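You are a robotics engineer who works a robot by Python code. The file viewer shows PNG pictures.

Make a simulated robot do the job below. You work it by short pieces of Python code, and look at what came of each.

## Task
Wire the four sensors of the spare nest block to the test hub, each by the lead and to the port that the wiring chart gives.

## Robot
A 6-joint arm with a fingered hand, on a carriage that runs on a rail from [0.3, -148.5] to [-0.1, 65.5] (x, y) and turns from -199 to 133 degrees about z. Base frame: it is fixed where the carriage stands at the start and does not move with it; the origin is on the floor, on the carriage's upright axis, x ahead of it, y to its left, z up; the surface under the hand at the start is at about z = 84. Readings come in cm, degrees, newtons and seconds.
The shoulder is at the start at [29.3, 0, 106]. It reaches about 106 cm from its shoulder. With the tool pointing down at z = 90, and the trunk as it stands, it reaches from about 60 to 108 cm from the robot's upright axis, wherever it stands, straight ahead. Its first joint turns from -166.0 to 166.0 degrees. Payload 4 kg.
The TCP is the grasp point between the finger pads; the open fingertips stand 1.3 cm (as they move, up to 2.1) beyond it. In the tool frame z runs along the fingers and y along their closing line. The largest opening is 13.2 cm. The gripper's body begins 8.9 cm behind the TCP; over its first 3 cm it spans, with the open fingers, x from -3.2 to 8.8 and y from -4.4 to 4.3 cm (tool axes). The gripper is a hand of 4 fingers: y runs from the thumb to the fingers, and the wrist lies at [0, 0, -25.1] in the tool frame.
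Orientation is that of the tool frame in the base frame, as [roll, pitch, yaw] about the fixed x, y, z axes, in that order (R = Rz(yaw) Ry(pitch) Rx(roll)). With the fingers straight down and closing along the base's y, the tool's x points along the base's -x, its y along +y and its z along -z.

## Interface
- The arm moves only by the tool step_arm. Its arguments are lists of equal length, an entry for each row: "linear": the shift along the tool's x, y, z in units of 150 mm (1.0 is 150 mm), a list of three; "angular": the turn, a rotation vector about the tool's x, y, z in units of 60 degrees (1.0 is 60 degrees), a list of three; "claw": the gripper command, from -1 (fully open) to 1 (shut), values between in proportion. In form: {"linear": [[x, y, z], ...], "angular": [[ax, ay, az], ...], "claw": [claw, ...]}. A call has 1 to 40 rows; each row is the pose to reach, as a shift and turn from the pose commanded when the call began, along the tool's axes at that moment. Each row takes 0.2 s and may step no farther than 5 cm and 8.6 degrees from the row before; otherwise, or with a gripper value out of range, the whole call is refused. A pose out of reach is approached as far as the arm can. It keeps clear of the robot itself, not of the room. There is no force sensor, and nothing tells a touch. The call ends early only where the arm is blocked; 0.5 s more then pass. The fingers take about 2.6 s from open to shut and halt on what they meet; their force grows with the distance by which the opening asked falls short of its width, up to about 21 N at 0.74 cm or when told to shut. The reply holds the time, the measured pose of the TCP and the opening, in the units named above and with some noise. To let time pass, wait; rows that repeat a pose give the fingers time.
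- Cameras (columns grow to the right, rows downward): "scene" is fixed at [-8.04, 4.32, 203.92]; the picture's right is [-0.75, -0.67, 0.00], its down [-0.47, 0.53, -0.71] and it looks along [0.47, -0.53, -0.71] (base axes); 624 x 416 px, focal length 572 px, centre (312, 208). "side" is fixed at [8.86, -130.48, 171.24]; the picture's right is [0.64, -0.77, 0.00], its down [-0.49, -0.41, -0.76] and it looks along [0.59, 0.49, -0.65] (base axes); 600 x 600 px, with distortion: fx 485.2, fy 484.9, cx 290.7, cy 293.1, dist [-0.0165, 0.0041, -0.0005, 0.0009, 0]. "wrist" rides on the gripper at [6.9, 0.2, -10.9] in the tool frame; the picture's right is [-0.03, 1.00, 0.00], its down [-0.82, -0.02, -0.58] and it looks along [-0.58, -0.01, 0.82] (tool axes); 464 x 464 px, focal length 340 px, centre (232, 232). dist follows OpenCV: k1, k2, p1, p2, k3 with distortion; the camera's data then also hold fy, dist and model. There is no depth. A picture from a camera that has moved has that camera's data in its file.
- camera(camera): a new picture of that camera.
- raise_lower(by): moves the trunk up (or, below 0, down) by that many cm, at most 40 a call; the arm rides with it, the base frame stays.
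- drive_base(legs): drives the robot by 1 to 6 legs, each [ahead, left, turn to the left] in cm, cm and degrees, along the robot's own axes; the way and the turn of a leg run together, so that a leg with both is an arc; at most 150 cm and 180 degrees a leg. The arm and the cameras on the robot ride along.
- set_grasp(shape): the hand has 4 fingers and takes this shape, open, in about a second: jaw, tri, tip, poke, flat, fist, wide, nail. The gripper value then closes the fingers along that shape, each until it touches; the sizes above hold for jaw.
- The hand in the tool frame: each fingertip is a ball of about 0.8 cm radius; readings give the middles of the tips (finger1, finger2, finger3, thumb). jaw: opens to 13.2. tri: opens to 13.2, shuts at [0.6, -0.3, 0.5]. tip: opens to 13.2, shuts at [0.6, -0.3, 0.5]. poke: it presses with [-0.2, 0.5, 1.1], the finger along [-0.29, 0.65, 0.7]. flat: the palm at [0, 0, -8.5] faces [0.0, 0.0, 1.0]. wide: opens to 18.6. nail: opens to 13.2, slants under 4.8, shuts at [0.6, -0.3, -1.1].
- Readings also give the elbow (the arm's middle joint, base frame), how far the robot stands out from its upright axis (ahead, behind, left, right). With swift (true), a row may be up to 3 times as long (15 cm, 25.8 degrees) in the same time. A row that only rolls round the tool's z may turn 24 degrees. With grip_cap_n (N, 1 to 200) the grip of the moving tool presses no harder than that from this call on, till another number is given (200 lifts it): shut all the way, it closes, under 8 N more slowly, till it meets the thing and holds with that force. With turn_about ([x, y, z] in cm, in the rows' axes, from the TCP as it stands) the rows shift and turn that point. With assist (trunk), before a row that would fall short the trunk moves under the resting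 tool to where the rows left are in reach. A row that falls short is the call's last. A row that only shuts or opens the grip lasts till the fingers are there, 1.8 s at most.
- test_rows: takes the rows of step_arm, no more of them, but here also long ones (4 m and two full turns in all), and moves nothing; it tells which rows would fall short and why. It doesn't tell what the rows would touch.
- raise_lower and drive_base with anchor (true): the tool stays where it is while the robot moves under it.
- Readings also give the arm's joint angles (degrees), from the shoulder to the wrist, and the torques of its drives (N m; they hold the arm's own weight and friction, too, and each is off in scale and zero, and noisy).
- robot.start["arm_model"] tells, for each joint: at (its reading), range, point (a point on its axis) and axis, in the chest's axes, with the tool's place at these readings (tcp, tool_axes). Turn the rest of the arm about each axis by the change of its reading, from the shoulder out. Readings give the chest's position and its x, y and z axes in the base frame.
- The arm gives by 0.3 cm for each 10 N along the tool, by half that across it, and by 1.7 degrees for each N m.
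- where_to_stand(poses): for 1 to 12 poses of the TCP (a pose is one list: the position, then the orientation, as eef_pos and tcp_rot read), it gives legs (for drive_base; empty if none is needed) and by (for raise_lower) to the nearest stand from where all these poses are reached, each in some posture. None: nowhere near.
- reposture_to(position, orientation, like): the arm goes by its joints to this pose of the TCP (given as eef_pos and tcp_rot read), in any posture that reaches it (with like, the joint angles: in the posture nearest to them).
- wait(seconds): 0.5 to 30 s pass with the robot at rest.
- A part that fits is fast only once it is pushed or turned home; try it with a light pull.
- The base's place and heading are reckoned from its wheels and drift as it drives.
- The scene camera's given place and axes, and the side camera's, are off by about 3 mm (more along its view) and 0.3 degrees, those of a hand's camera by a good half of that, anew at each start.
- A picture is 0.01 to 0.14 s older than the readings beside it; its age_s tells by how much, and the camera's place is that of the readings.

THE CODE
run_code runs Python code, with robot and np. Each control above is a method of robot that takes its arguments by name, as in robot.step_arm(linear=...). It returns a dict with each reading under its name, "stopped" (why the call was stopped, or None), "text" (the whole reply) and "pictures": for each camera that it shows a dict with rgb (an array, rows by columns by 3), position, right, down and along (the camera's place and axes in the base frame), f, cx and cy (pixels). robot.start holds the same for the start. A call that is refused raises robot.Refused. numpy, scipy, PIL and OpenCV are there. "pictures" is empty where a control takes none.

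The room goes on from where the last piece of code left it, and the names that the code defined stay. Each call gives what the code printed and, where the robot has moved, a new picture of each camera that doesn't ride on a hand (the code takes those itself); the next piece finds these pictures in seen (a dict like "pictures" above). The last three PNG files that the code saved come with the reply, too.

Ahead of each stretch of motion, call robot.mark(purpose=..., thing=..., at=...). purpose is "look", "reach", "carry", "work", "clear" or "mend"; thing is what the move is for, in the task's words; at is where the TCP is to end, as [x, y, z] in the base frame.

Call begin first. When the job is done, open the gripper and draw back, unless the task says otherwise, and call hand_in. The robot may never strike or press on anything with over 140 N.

Request:
begin()

```text
The code runs in /workdir/runs/start0.
time: 0.0
eef_pos: [53.6, -7.01, 116.8]
tcp_rot: [180.0, 0.0, -179.9]
width: 13.16
shape: jaw
fingertips: [[1.84, 7.38, 0.53], [-1.8, 7.44, 0.49], [-1.79, -7.39, 0.57], [1.72, -7.4, 0.51]]
joint angles: [16.2, -22.1, 0.0, 125.5, 0.0, 76.6, -106.2]
joint torques: [0.14, -1.37, -0.21, -8.3, -0.03, -0.05, -0.02]
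elbow: [17.37, 3.36, 146.84]
trunk travel left (down, up): [-37.5, 25.3]
robot x, y, heading: [0.28, -0.09, 0.1]
stands out: [58.4, 30.0, 88.5, 171.5]
chest position: [29.28, -0.01, 105.94]
chest axes: [[1.0, 0.0, 0.0], [0.0, 1.0, 0.0], [0.0, 0.0, 1.0]]
at 0 s; pictures: scene, side
```

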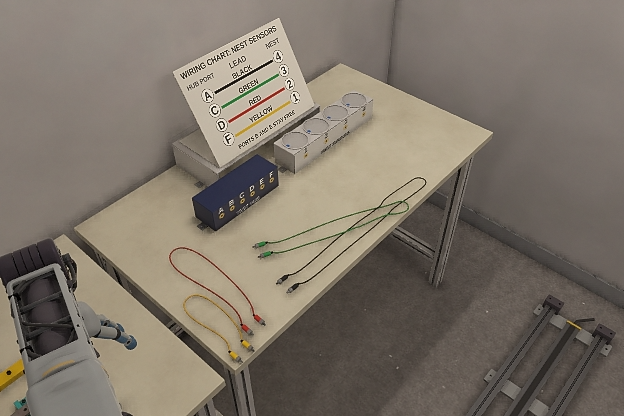

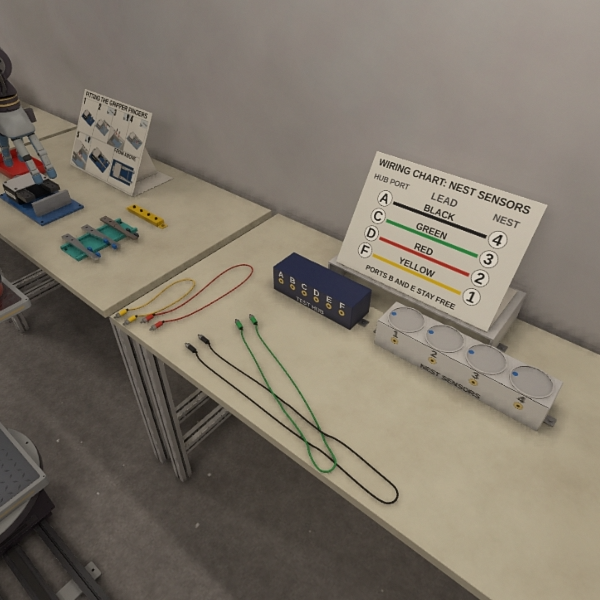

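```python
import json, cv2
from PIL import Image
s=robot.start
print({k:(v if k not in('pictures','text') else '...') for k,v in s.items()})
print(s['text'])
for k,p in s['pictures'].items():
    print(k,{a:b for a,b in p.items() if a!='rgb'})
def save(rgb,name,box=None,sc=3):
    im=Image.fromarray(np.asarray(rgb).astype(np.uint8))
    if box: im=im.crop(box)
    im=im.resize((int(im.width*sc),int(im.height*sc)),Image.LANCZOS)
    im.save(name)
save(s['pictures']['side']['rgb'],'a.png',(100,130,600,520),2.6)
save(s['pictures']['scene']['rgb'],'b.png',(140,10,470,380),3.2)
w=robot.camera(camera='wrist')
print(w.keys(), w['text'])
save(w['pictures']['wrist']['rgb'],'c.png',None,2)
```

```text
{'stopped': None, 'text': '...', 'time': 0.0, 'eef_pos': [53.6, -7.01, 116.8], 'tcp_rot': [180.0, 0.0, -179.9], 'width': 13.16, 'shape': 'jaw', 'fingertips': [[1.84, 7.38, 0.53], [-1.8, 7.44, 0.49], [-1.79, -7.39, 0.57], [1.72, -7.4, 0.51]], 'joint angles': [16.2, -22.1, 0.0, 125.5, 0.0, 76.6, -106.2], 'joint torques': [0.14, -1.37, -0.21, -8.3, -0.03, -0.05, -0.02], 'elbow': [17.37, 3.36, 146.84], 'trunk travel left (down, up)': [-37.5, 25.3], 'robot x, y, heading': [0.28, -0.09, 0.1], 'stands out': [58.4, 30.0, 88.5, 171.5], 'chest position': [29.28, -0.01, 105.94], 'chest axes': [[1.0, 0.0, 0.0], [0.0, 1.0, 0.0], [0.0, 0.0, 1.0]], 'pictures': '...', 'arm_model': {'at': [16.18, -22.08, 0.0, 125.46, 0.0, 76.62, -106.18], 'range': [[-164.0, 164.0], [-84.0, 118.0], [0.0, 0.0], [2.0, 147.0], [-164.0, 164.0], [-115.0, 115.0], [-172.0, 172.0]], 'point': [[0.0, 0.0, -16.25], [0.0, 0.0, 0.0], [-4.59, 1.33, 11.79], [-11.74, 3.41, 40.8], [0.39, -0.11, 41.91], [24.28, -7.04, 35.99], [24.28, -7.04, 28.99]], 'axis': [[0.0, 0.0, -1.0], [0.2786, 0.9604, 0.0], [0.0, 0.0, 0.0], [0.2786, 0.9604, 0.0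], [0.9343, -0.2711, -0.2315], [0.2786, 0.9604, 0.0], [0.0, 0.0, -1.0]], 'slides': [False, False, False, False, False, False, False], 'tcp': [24.28, -7.04, 10.85], 'tool_axes': [[-1.0, 0.0, 0.0], [0.0, 1.0, 0.0], [0.0, 0.0, -1.0]]}}
time: 0.0
eef_pos: [53.6, -7.01, 116.8]
tcp_rot: [180.0, 0.0, -179.9]
width: 13.16
shape: jaw
fingertips: [[1.84, 7.38, 0.53], [-1.8, 7.44, 0.49], [-1.79, -7.39, 0.57], [1.72, -7.4, 0.51]]
joint angles: [16.2, -22.1, 0.0, 125.5, 0.0, 76.6, -106.2]
joint torques: [0.14, -1.37, -0.21, -8.3, -0.03, -0.05, -0.02]
elbow: [17.37, 3.36, 146.84]
trunk travel left (down, up): [-37.5, 25.3]
robot x, y, heading: [0.28, -0.09, 0.1]
stands out: [58.4, 30.0, 88.5, 171.5]
chest position: [29.28, -0.01, 105.94]
chest axes: [[1.0, 0.0, 0.0], [0.0, 1.0, 0.0], [0.0, 0.0, 1.0]]
scene {'position': array([ -8.04,   4.32, 203.92]), 'right': array([-0.7467, -0.6652,  0.    ]), 'down': array([-0.4709,  0.5286, -0.7063]), 'along': array([ 0.4698, -0.5274, -0.708 ]), 'f': 571.5, 'cx': 312.0, 'cy': 208.0, 'age_s': 0.096}
wrist {'position': array([ 46.75,  -6.9 , 127.88]), 'right': array([ 2.550e-02,  9.997e-01, -4.000e-04]), 'down': array([ 0.8147, -0.0206,  0.5795]), 'along': array([ 0.5793, -0.0152, -0.8149]), 'f': 340.4, 'cx': 232.0, 'cy': 232.0, 'age_s': 0.117}
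side {'position': array([   8.86, -130.48,  171.24]), 'right': array([ 0.6422, -0.7665,  0.    ]), 'down': array([-0.4945, -0.4143, -0.7641]), 'along': array([ 0.5857,  0.4907, -0.6451]), 'f': 485.2, 'cx': 290.7, 'cy': 293.1, 'fy': 484.9, 'dist': array([-0.0165,  0.0041, -0.0005,  0.0009,  0.    ]), 'model': 'radial', 'age_s': 0.109}
dict_keys(['stopped', 'text', 'taken', 'pictures']) taken
at 0 s; pictures: a.png, b.png, c.png
```

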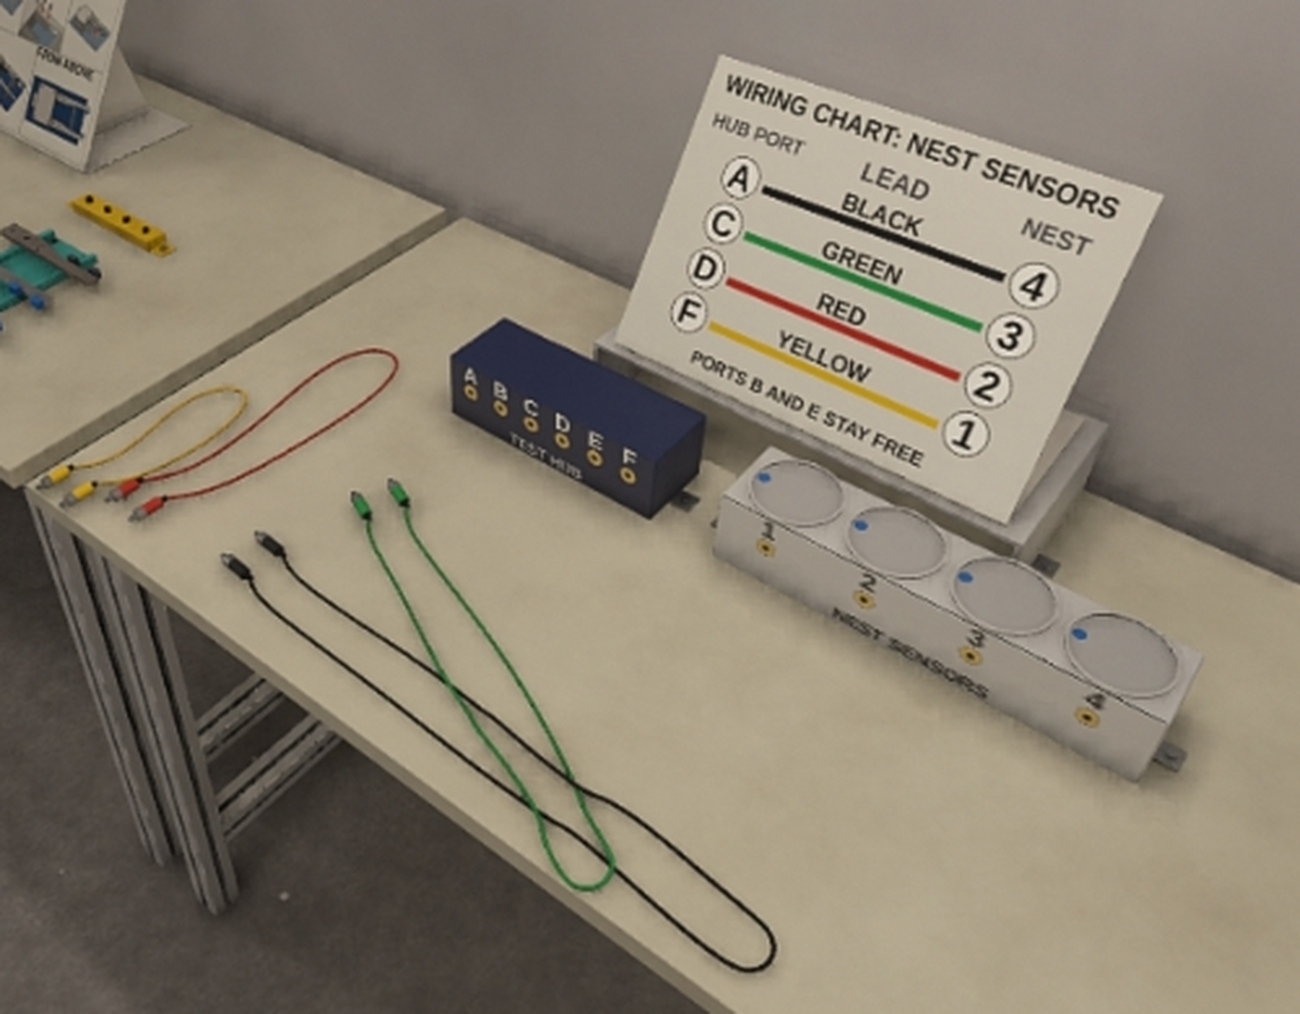

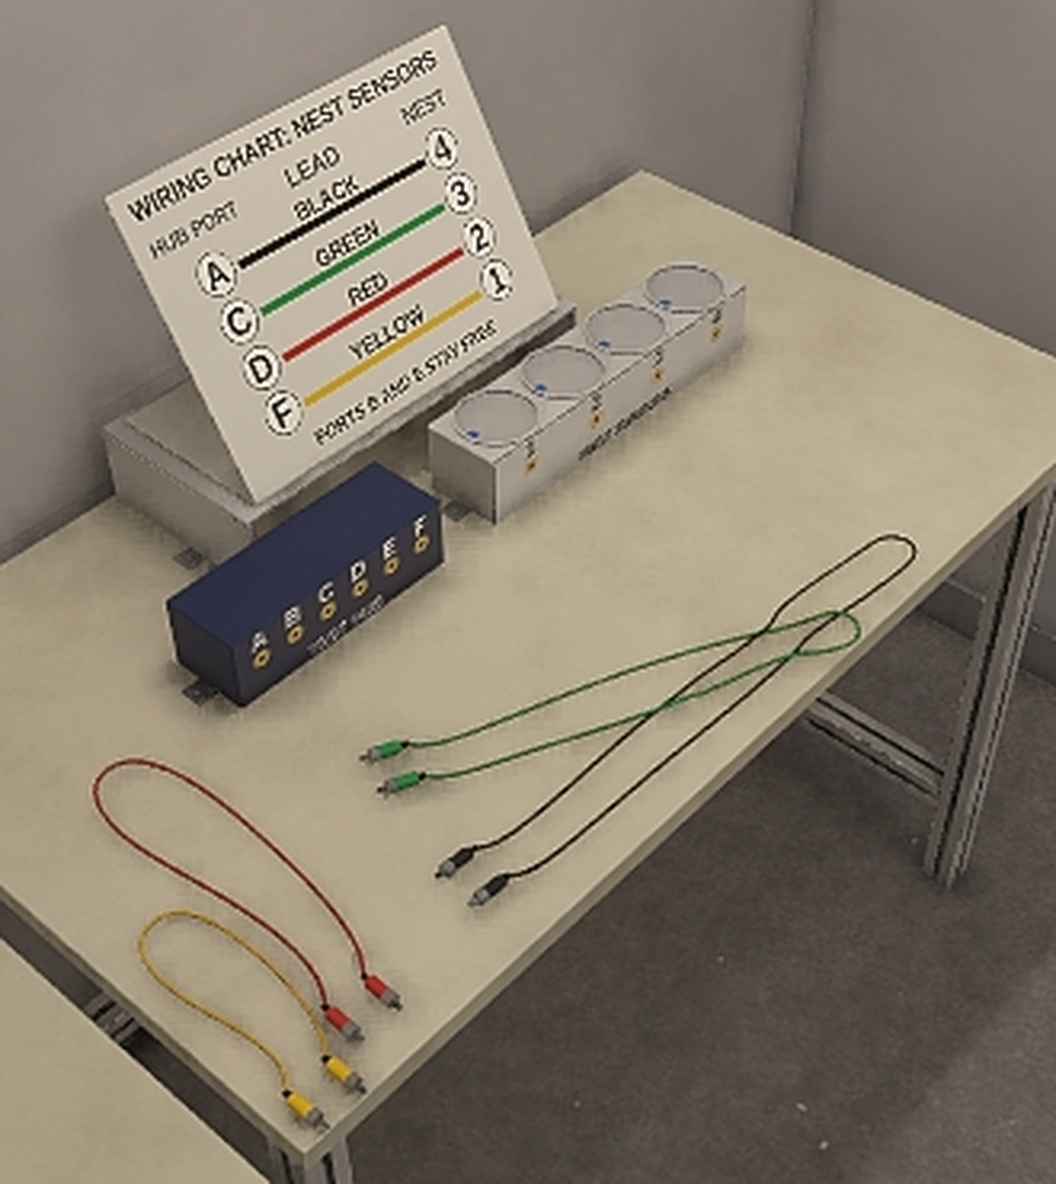

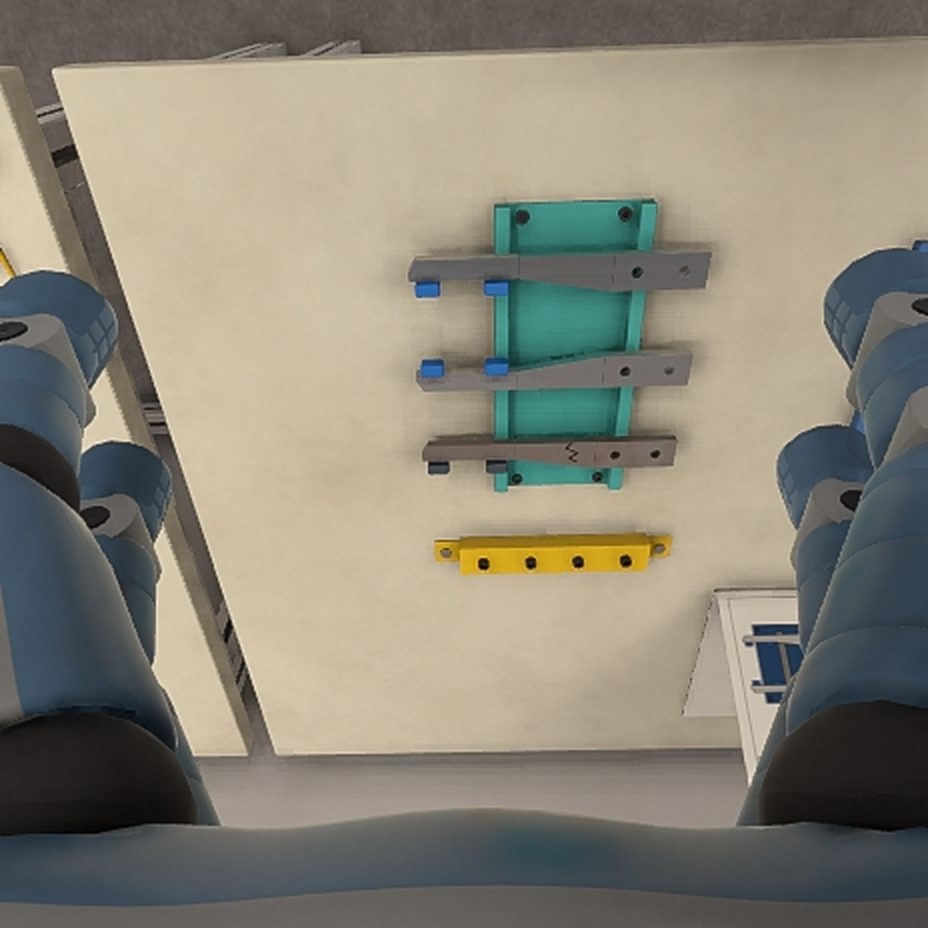

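```python
def grab(cam,n=1):
    ims=[];p=None
    for i in range(n):
        p=robot.camera(camera=cam)['pictures'][cam]; ims.append(p['rgb'].astype(float))
    p=dict(p); p['rgb']=np.mean(ims,0); return p
SC=grab('scene',8); SD=grab('side',8)
def ray(p,uv):
    u,v=uv
    if 'dist' in p:
        K=np.array([[p['f'],0,p['cx']],[0,p.get('fy',p['f']),p['cy']],[0,0,1]])
        x,y=cv2.undistortPoints(np.array([[[u,v]]],float),K,np.array(p['dist'],float))[0,0]
    else: x,y=(u-p['cx'])/p['f'],(v-p['cy'])/p['f']
    d=x*np.array(p['right'])+y*np.array(p['down'])+np.array(p['along'])
    return np.array(p['position'],float),d/np.linalg.norm(d)
def proj(p,X):
    d=np.array(X,float)-p['position']; z=d@p['along']; x=d@p['right']/z; y=d@p['down']/z
    if 'dist' in p:
        k1,k2,p1,p2,k3=p['dist']; r2=x*x+y*y; k=1+k1*r2+k2*r2*r2+k3*r2**3
        x,y=x*k+2*p1*x*y+p2*(r2+2*x*x), y*k+p1*(r2+2*y*y)+2*p2*x*y
    return np.array([p['f']*x+p['cx'],p.get('fy',p['f'])*y+p['cy']])
def onz(p,uv,z):
    o,d=ray(p,uv); return o+d*(z-o[2])/d[2]
def tri(obs):
    A=np.zeros((3,3));b=np.zeros(3);rs=[]
    for p,uv in obs:
        o,d=ray(p,uv);M=np.eye(3)-np.outer(d,d);A+=M;b+=M@o;rs.append((o,M))
    X=np.linalg.solve(A,b); return X,[round(float(np.linalg.norm(M@(X-o))),2) for o,M in rs]
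from PIL import ImageDraw
def zoom(p,box,sc,name=None,grid=10,marks=[]):
    # pixel coords are continuous: pixel i covers [i,i+1)
    im=Image.fromarray(np.clip(p['rgb'],0,255).astype(np.uint8)).crop(box)
    im=im.resize((int(im.width*sc),int(im.height*sc)),Image.BICUBIC)
    d=ImageDraw.Draw(im)
    if grid:
        for x in range((box[0]//grid+1)*grid,box[2],grid):
            d.line([((x-box[0])*sc,0),((x-box[0])*sc,8)],fill=(255,0,255)); d.text(((x-box[0])*sc+2,8),str(x),fill=(255,0,255))
        for y in range((box[1]//grid+1)*grid,box[3],grid):
            d.line([(0,(y-box[1])*sc),(8,(y-box[1])*sc)],fill=(255,0,255)); d.text((10,(y-box[1])*sc-5),str(y),fill=(255,0,255))
    for m in marks:
        x,y=(m[0]-box[0])*sc,(m[1]-box[1])*sc
        d.line([(x-5,y),(x+5,y)],fill=(0,255,255));d.line([(x,y-5),(x,y+5)],fill=(0,255,255))
    if name: im.save(name)
    return im
zoom(SD,(265,245,385,335),10,'a.png')
zoom(SD,(365,295,565,435),6,'b.png')
zoom(SC,(185,90,385,240),6,'c.png')
```

```text
at 0 s; pictures: a.png, b.png, c.png
```

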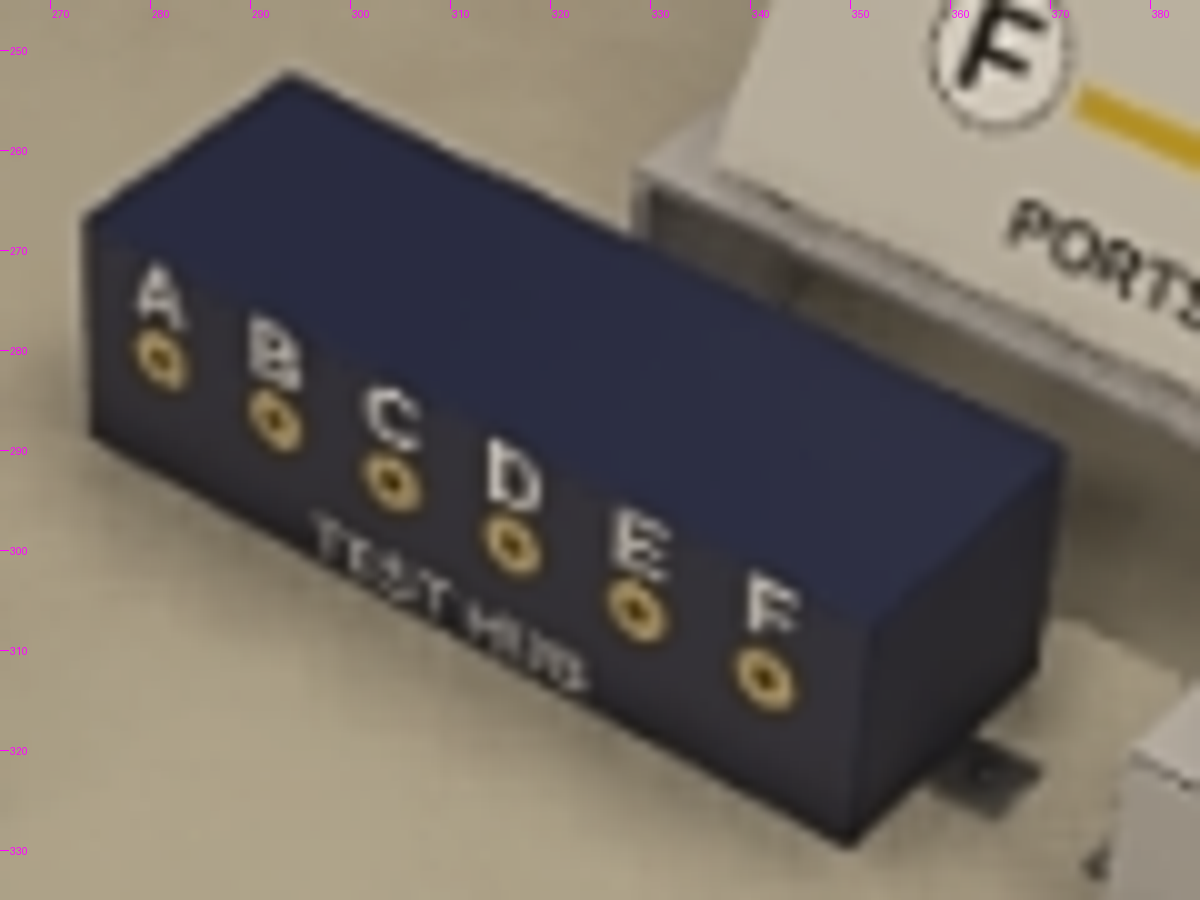

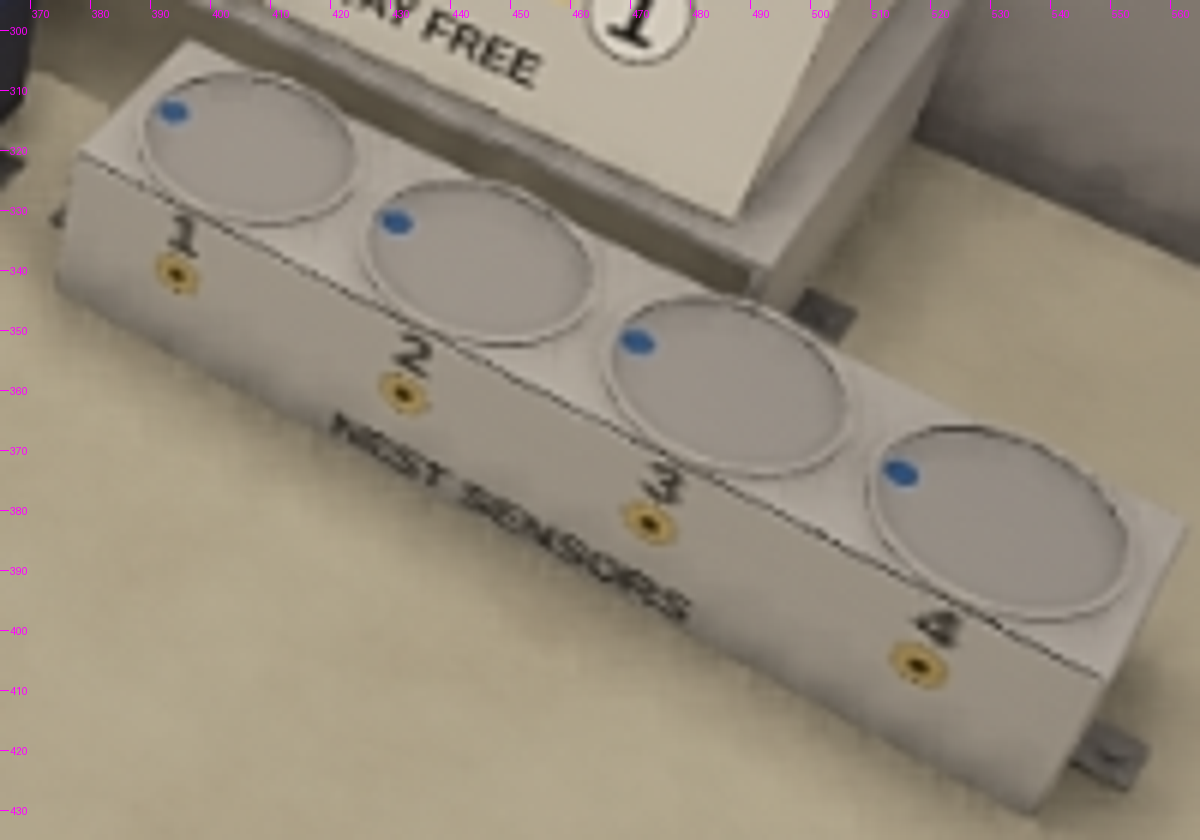

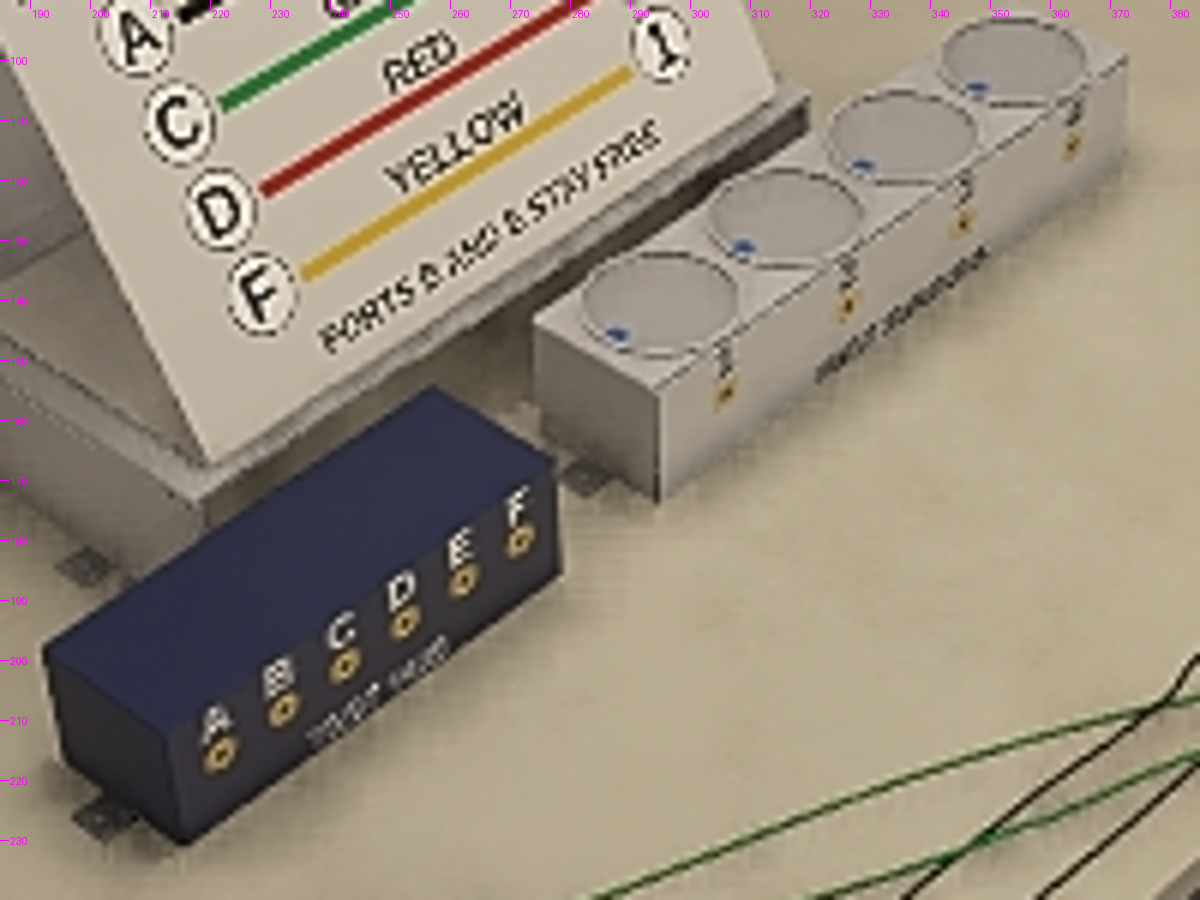

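```python
sd={'A':(265+16.1,245+35.9),'B':(265+27.5,245+41.9),'C':(265+39.2,245+48.1),'D':(265+51.2,245+54.4),'E':(265+63.6,245+61),'F':(265+76.4,245+67.8),
'1':(365+177/6,295+274/6),'2':(365+403/6,295+394/6),'3':(365+649/6,295+523/6),'4':(365+918/6,295+665/6),
'hTL':(265+8.5,245+21.7),'hBL':(265+9.2,245+43.5),'hTR':(265+87,245+62.5),'hBR':(265+85,245+85),'hTRb':(265+106.5,245+45),'hTLb':(265+29,245+7),
'nTL':(365+80/6,295+152/6),'nBL':(365+55/6,295+285/6),'nTR':(365+1103/6,295+680/6),'nTLb':(365+190/6,295+40/6)}
f=lambda x,y:(185+x/6,90+y/6)
sc={'A':f(219,754),'B':f(283,710),'C':f(344,665),'D':f(404,622),'E':f(463,580),'F':f(519,540),'1':f(726,393),'2':f(848,305),'3':f(963,223),'4':f(1072,146),
'hTL':f(168,732),'hBL':f(186,846),'hTR':f(555,462),'hBR':f(563,574),'hTRb':f(434,386),'hTLb':f(43,650),'nTL':f(658,389),'nBL':f(659,503),'nTR':f(1128,57),'nTLb':f(534,318)}
np.set_printoptions(precision=2,suppress=True)
P0={}
for k in sd:
    X,r=tri([(SD,sd[k]),(SC,sc[k])]);P0[k]=X;print(k,X,r)
zoom(SD,(105,295,275,365),7,'a.png')
zoom(SC,(220,230,320,370),8,'b.png')
```

```text
A [ 85.76 -62.47  88.64] [0.26, 0.26]
B [ 85.74 -66.48  88.62] [0.3, 0.3]
C [ 85.76 -70.5   88.65] [0.28, 0.28]
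D [ 85.74 -74.49  88.68] [0.28, 0.28]
E [ 85.71 -78.51  88.71] [0.28, 0.28]
F [ 85.74 -82.48  88.66] [0.29, 0.29]
1 [ 85.67 -97.79  88.76] [0.34, 0.34]
2 [  85.65 -107.57   88.79] [0.32, 0.32]
3 [  85.65 -117.32   88.81] [0.34, 0.34]
4 [  85.66 -127.08   88.77] [0.37, 0.37]
hTL [ 85.73 -59.83  92.18] [0.29, 0.29]
hBL [ 85.82 -59.77  84.46] [0.3, 0.3]
hTR [ 85.8  -85.3   91.99] [0.32, 0.32]
hBR [ 85.82 -85.41  84.34] [0.35, 0.35]
hTRb [ 94.42 -85.37  92.09] [0.32, 0.32]
hTLb [ 94.48 -59.67  92.05] [0.42, 0.42]
nTL [ 85.78 -92.76  92.15] [0.39, 0.39]
nBL [ 85.79 -92.59  84.51] [0.4, 0.4]
nTR [  85.83 -132.13   92.13] [0.36, 0.36]
nTLb [ 94.44 -92.64  92.18] [0.35, 0.35]
at 0 s; pictures: a.png, b.png
```

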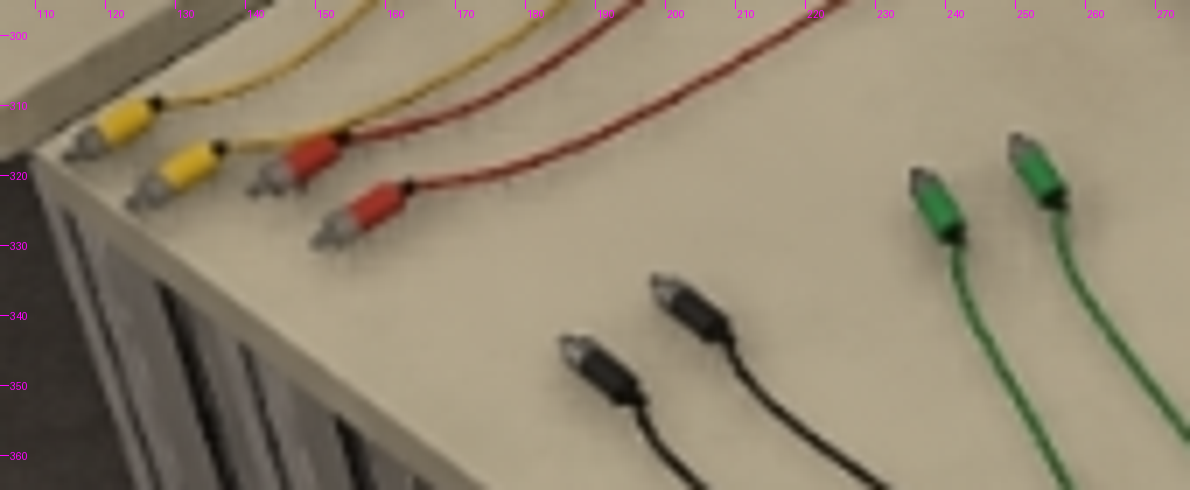

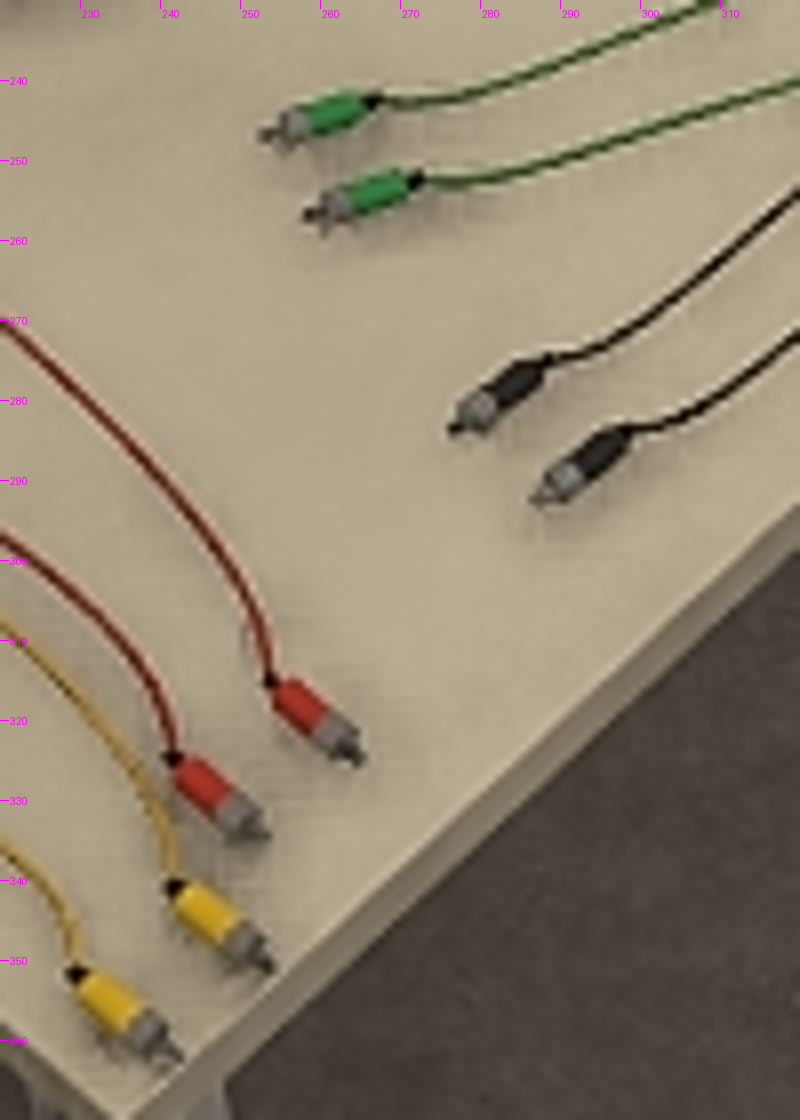

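```python
fs=lambda x,y:(105+x/7,295+y/7)
fc=lambda x,y:(220+x/8,230+y/8)
pl={ # tail(black boot), tip
'y1':((fs(157,104),fc(77,973)),(fs(64,158),fc(182,1060))),
'y2':((fs(220,149),fc(175,888)),(fs(127,207),fc(274,970))),
'r1':((fs(343,136),fc(174,758)),(fs(248,192),fc(270,838))),
'r2':((fs(409,187),fc(270,682)),(fs(311,246),fc(364,763))),
'g1':((fs(1055,200),fc(374,101)),(fs(1013,135),fc(260,137))),
'g2':((fs(954,236),fc(416,180)),(fs(914,170),fc(303,217))),
'k1':((fs(724,335),fc(545,362)),(fs(654,277),fc(449,432))),
'k2':((fs(634,397),fc(626,432)),(fs(562,339),fc(531,503)))}
PL0={}
for k,(a,b) in pl.items():
    T,r1=tri([(SD,a[0]),(SC,a[1])]);H,r2=tri([(SD,b[0]),(SC,b[1])])
    PL0[k]=(T,H);d=H-T
    print(k,T,H,r1,r2,'len',round(np.linalg.norm(d),2),'hd',round(np.degrees(np.arctan2(d[1],d[0])),1))
# top-down orthophoto
def ortho(p,z,xr=(35,125),yr=(-150,-20),res=8):
    xs=np.arange(xr[1],xr[0],-1/res); ys=np.arange(yr[1],yr[0],-1/res)
    X,Y=np.meshgrid(xs,ys,indexing='ij')
    pts=np.stack([X,Y,np.full_like(X,z)],-1)
    uv=proj(p,pts)
    im=cv2.remap(p['rgb'].astype(np.float32),(uv[0]-.5).astype(np.float32),(uv[1]-.5).astype(np.float32),cv2.INTER_CUBIC)
    im=Image.fromarray(np.clip(im,0,255).astype(np.uint8));d=ImageDraw.Draw(im)
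    st=10 if res<20 else 2
    for x in range((int(xr[0])//st+1)*st,int(xr[1])+1,st):
        d.line([(0,(xr[1]-x)*res),(10,(xr[1]-x)*res)],fill=(255,0,255));d.text((12,(xr[1]-x)*res-5),str(x),fill=(255,0,255))
    for y in range((int(yr[0])//st+1)*st,int(yr[1])+1,st):
        d.line([((yr[1]-y)*res,0),((yr[1]-y)*res,10)],fill=(255,0,255));d.text(((yr[1]-y)*res+2,10),str(y),fill=(255,0,255))
    return im
ortho(SD,84.6,res=9).save('a.png');ortho(SC,84.6,res=9).save('b.png')
```

```text
y1 [ 53.96 -35.91  84.74] [ 49.68 -35.98  84.87] [0.19, 0.19] [0.34, 0.34] len 4.28 hd -179.1
y2 [ 53.95 -39.82  84.72] [ 49.77 -39.84  84.76] [0.22, 0.22] [0.26, 0.26] len 4.18 hd -179.7
r1 [ 57.27 -42.91  84.83] [ 53.   -42.83  84.97] [0.25, 0.25] [0.28, 0.28] len 4.27 hd 178.9
r2 [ 57.17 -46.87  84.67] [ 52.86 -46.68  84.75] [0.27, 0.27] [0.26, 0.26] len 4.32 hd 177.5
g1 [ 71.65 -65.93  85.01] [ 73.4  -62.2   84.87] [0.36, 0.36] [0.28, 0.28] len 4.13 hd 64.8
g2 [ 68.02 -64.35  84.94] [ 69.72 -60.67  84.84] [0.32, 0.32] [0.25, 0.25] len 4.06 hd 65.3
k1 [ 59.34 -61.58  84.88] [ 59.74 -57.46  84.8 ] [0.29, 0.29] [0.29, 0.29] len 4.14 hd 84.4
k2 [ 55.42 -61.29  84.77] [ 55.74 -57.19  84.71] [0.26, 0.26] [0.21, 0.21] len 4.11 hd 85.6
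at 0 s; pictures: a.png, b.png
```

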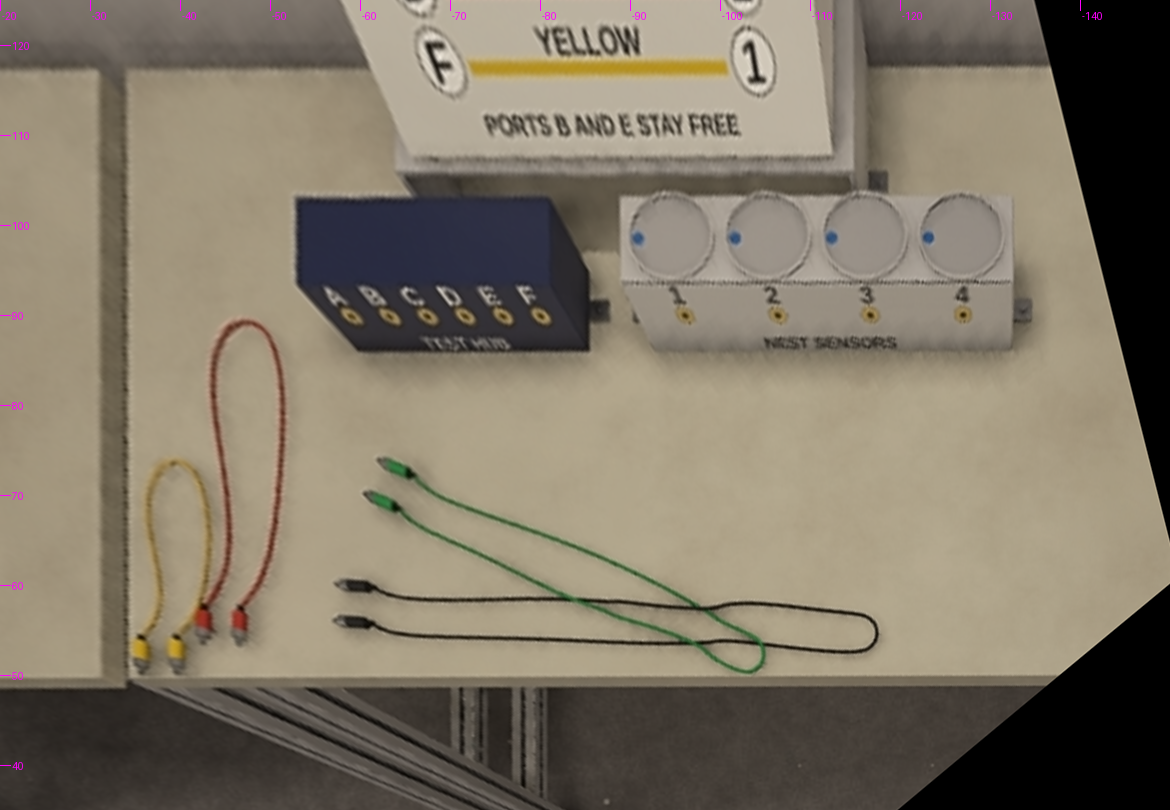

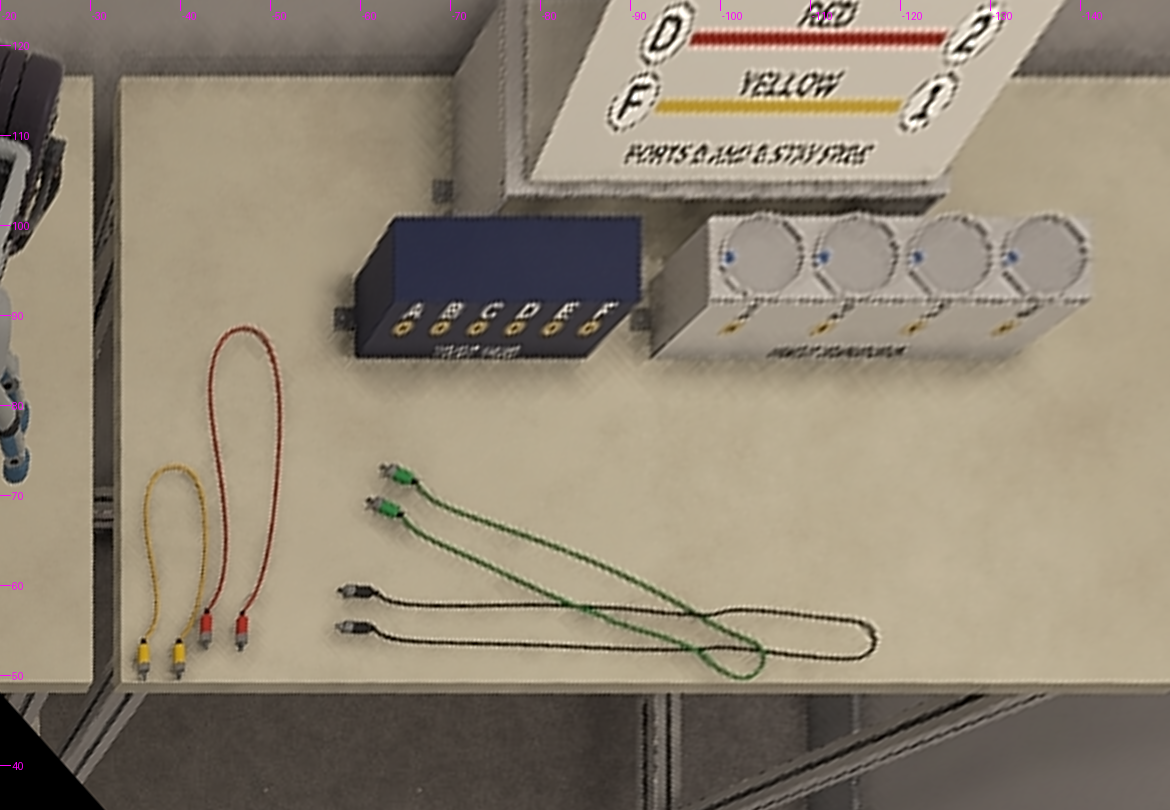

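```python
zoom(SD,(255,380,365,485),10,'a.png')
zoom(SC,(335,185,425,245),12,'b.png')
from scipy.spatial.transform import Rotation as Rot
from scipy.optimize import least_squares
AM=s['arm_model']
def fk(q):
    R=np.eye(3);t=np.zeros(3);pts=[]
    for i in range(7):
        a=np.array(AM['axis'][i]);p=np.array(AM['point'][i])
        pts.append(R@p+t)
        if np.linalg.norm(a)<.5: continue
        Ri=Rot.from_rotvec(a/np.linalg.norm(a)*np.radians(q[i]-AM['at'][i])).as_matrix()
        t=t+R@(p-Ri@p);R=R@Ri
    return R@np.array(AM['tcp'])+t, R@np.array(AM['tool_axes']).T, pts
def Rtool(head,tilt=0):
    # head: heading of the plug (tool -x), tilt: fingers lean toward that heading
    return Rot.from_euler('z',head,degrees=True).as_matrix()@Rot.from_euler('y',-tilt,degrees=True).as_matrix()@np.diag([-1.,1,-1])
def ik(p,R,chest,q0):
    idx=[0,1,3,4,5,6]
    def res(x):
        q=np.zeros(7);q[idx]=x;P,RR,_=fk(q)
        return np.r_[P+chest-p,Rot.from_matrix(RR@R.T).as_rotvec()*30]
    r=least_squares(res,np.array(q0,float)[idx]);q=np.zeros(7);q[idx]=r.x
    return q,np.linalg.norm(r.fun)
print(Rtool(0,30))
for by in(-80,-90):
  ch=np.array([29.3,by,106])
  for tilt in (0,30):
    print('base',by,'tilt',tilt)
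    for nm,p,h,q7 in[('g',(71,-63,85),65,-140),('k',(55.5,-60,85),85,-140),('r',(55.5,-45,85),180,120),('y',(52.3,-36,85),180,120),('A',(84,-62.5,89),0,-70),('4',(84,-127,89),0,-120)]:
        q,e=ik(np.array(p),Rtool(h,tilt),ch,[0,20,0,100,0,60,q7]);print(nm,q.round(0),round(e,2))
```

```text
[[-0.87  0.    0.5 ]
 [ 0.    1.    0.  ]
 [-0.5   0.   -0.87]]
base -80 tilt 0
g [ -22.   28.    0.  123.    0.   28. -133.] 0.0
k [ -37.   19.    0.  143.    0.   18. -138.] 0.0
r [-53.  27.   0. 126.  -0.  27. 143.] 0.0
y [-62.  32.   0. 115.  -0.  33. 152.] 0.0
A [-18.  36.   0.  99.  -0.  45. -72.] 0.0
4 [  41.   54.    0.   63.   -0.   63. -131.] 0.0
base -80 tilt 30
g [  -9.   27.    0.  137.   95.   25. -238.] 0.0
k [ -17.   22.    0.  154.  104.   29. -261.] 0.0
r [-42.  38.   0. 111.  24.  57. 115.] 0.0
y [-51.  42.   0. 102.  27.  59. 122.] 0.0
A [-23.  28.   0. 122. -82.  11.  12.] 0.0
4 [  48.   45.    0.   88.   42.   34. -171.] 0.0
base -90 tilt 0
g [ -33.   32.    0.  115.   -0.   33. -122.] 0.0
k [ -49.   24.    0.  132.   -0.   24. -126.] 0.0
r [-60.  34.   0. 111.  -0.  35. 150.] 0.0
y [-67.  41.   0.  98.  -0.  42. 157.] 0.0
A [-27.  40.   0.  91.  -0.  49. -63.] 0.0
4 [  34.   46.    0.   80.   -0.   54. -124.] 0.0
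base -90 tilt 30
g [ -23.   29.    0.  133.  104.   20. -232.] 0.0
k [ -35.   24.    0.  147.  115.   25. -253.] 0.0
r [-49.  45.   0.  96.  25.  62. 123.] 0.0
y [-57.  50.   0.  85.  27.  66. 131.] 0.0
A [-33.  32.   0. 114. -64.  18.   2.] 0.0
4 [  41.   38.    0.  103.   51.   25. -176.] 0.0
at 0 s; pictures: a.png, b.png
```

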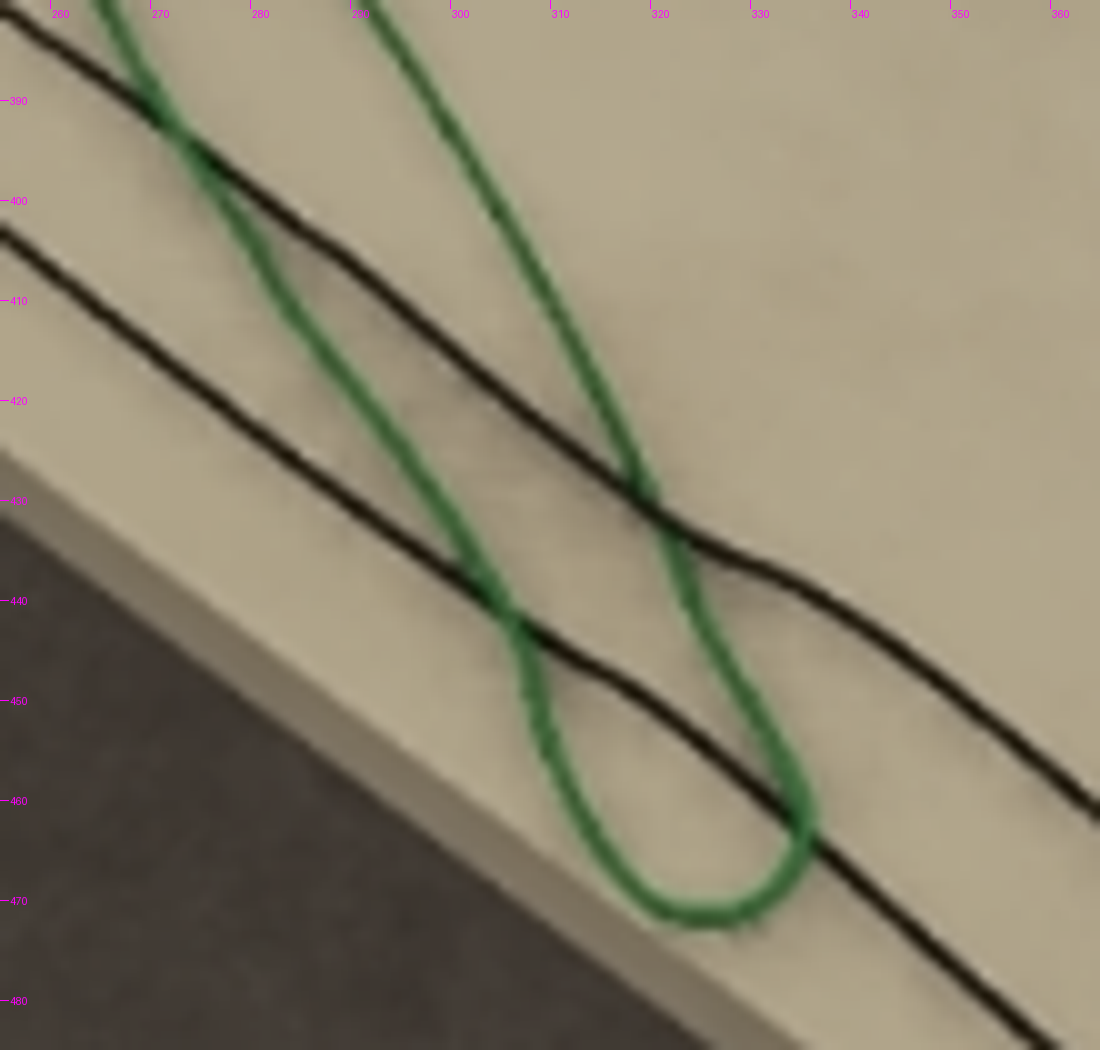

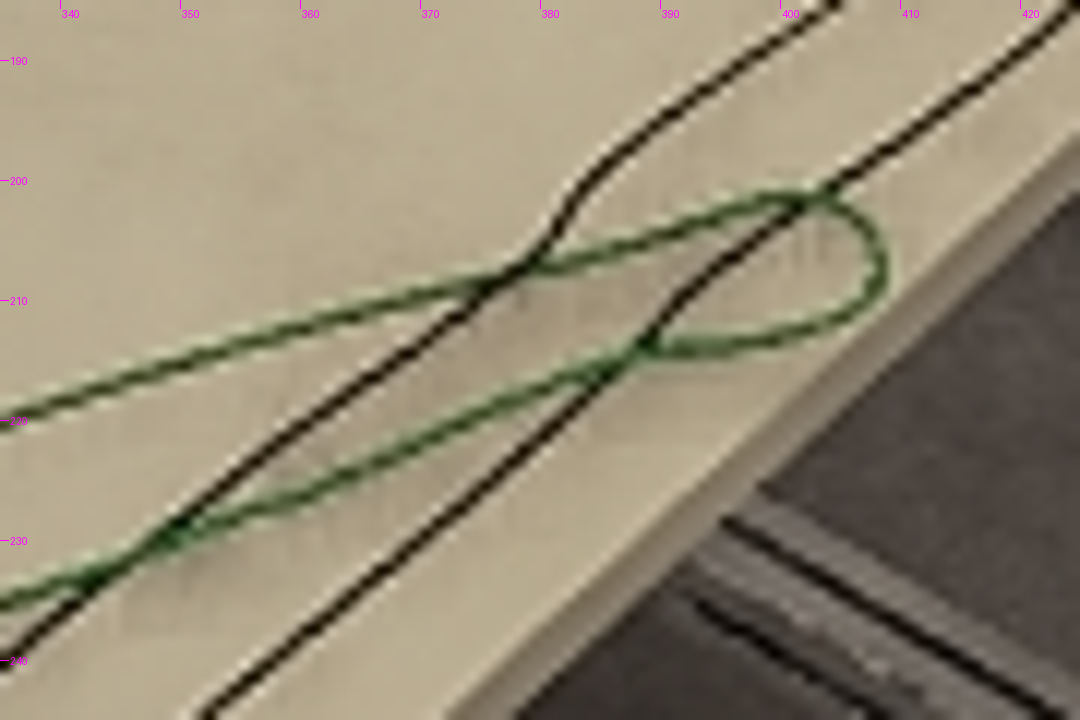

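```python
robot.mark(purpose='reach',thing='green lead',at=[53.6,-93,116.8])
r=robot.drive_base(legs=[[0,-86,0]]);print(r['text'])
r=robot.set_grasp(shape='nail');print(r['text'])
W=grab('wrist',3);zoom(W,(0,0,464,464),2,'a.png',grid=50)
```

```text
time: 4.6
eef_pos: [53.83, -91.39, 116.92]
tcp_rot: [-180.0, 0.0, -179.3]
width: 13.16
shape: jaw
fingertips: [[1.84, 7.38, 0.53], [-1.8, 7.44, 0.49], [-1.79, -7.39, 0.57], [1.72, -7.4, 0.51]]
joint angles: [16.2, -22.1, 0.0, 125.5, 0.0, 76.6, -106.2]
joint torques: [-0.19, -1.25, -0.45, -8.51, -0.09, -0.02, 0.07]
elbow: [17.46, -81.11, 146.66]
trunk travel left (down, up): [-37.5, 25.3]
robot x, y, heading: [0.13, -85.03, 0.9]
stands out: [58.4, 30.0, 173.4, 86.8]
chest position: [29.54, -84.51, 105.88]
chest axes: [[1.0, 0.0097, -0.0001], [-0.0097, 1.0, 0.0], [0.0001, 0.0, 1.0]]
time: 5.5
eef_pos: [53.83, -91.43, 116.93]
tcp_rot: [-180.0, 0.0, -179.3]
width: 13.16
shape: nail
fingertips: [[1.84, 7.38, 0.53], [-1.8, 7.44, 0.49], [-1.79, -7.39, 0.57], [1.72, -7.4, 0.51]]
joint angles: [16.2, -22.1, 0.0, 125.5, 0.0, 76.6, -106.2]
joint torques: [0.49, -1.24, -0.43, -8.66, -0.02, -0.03, -0.01]
elbow: [17.5, -81.12, 146.86]
trunk travel left (down, up): [-37.5, 25.3]
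robot x, y, heading: [0.14, -85.06, 0.9]
stands out: [58.4, 30.0, 173.4, 86.8]
chest position: [29.54, -84.54, 105.88]
chest axes: [[1.0, 0.0097, 0.0], [-0.0097, 1.0, 0.0], [0.0, 0.0, 1.0]]
at 6 s; pictures: scene, side, a.png
```

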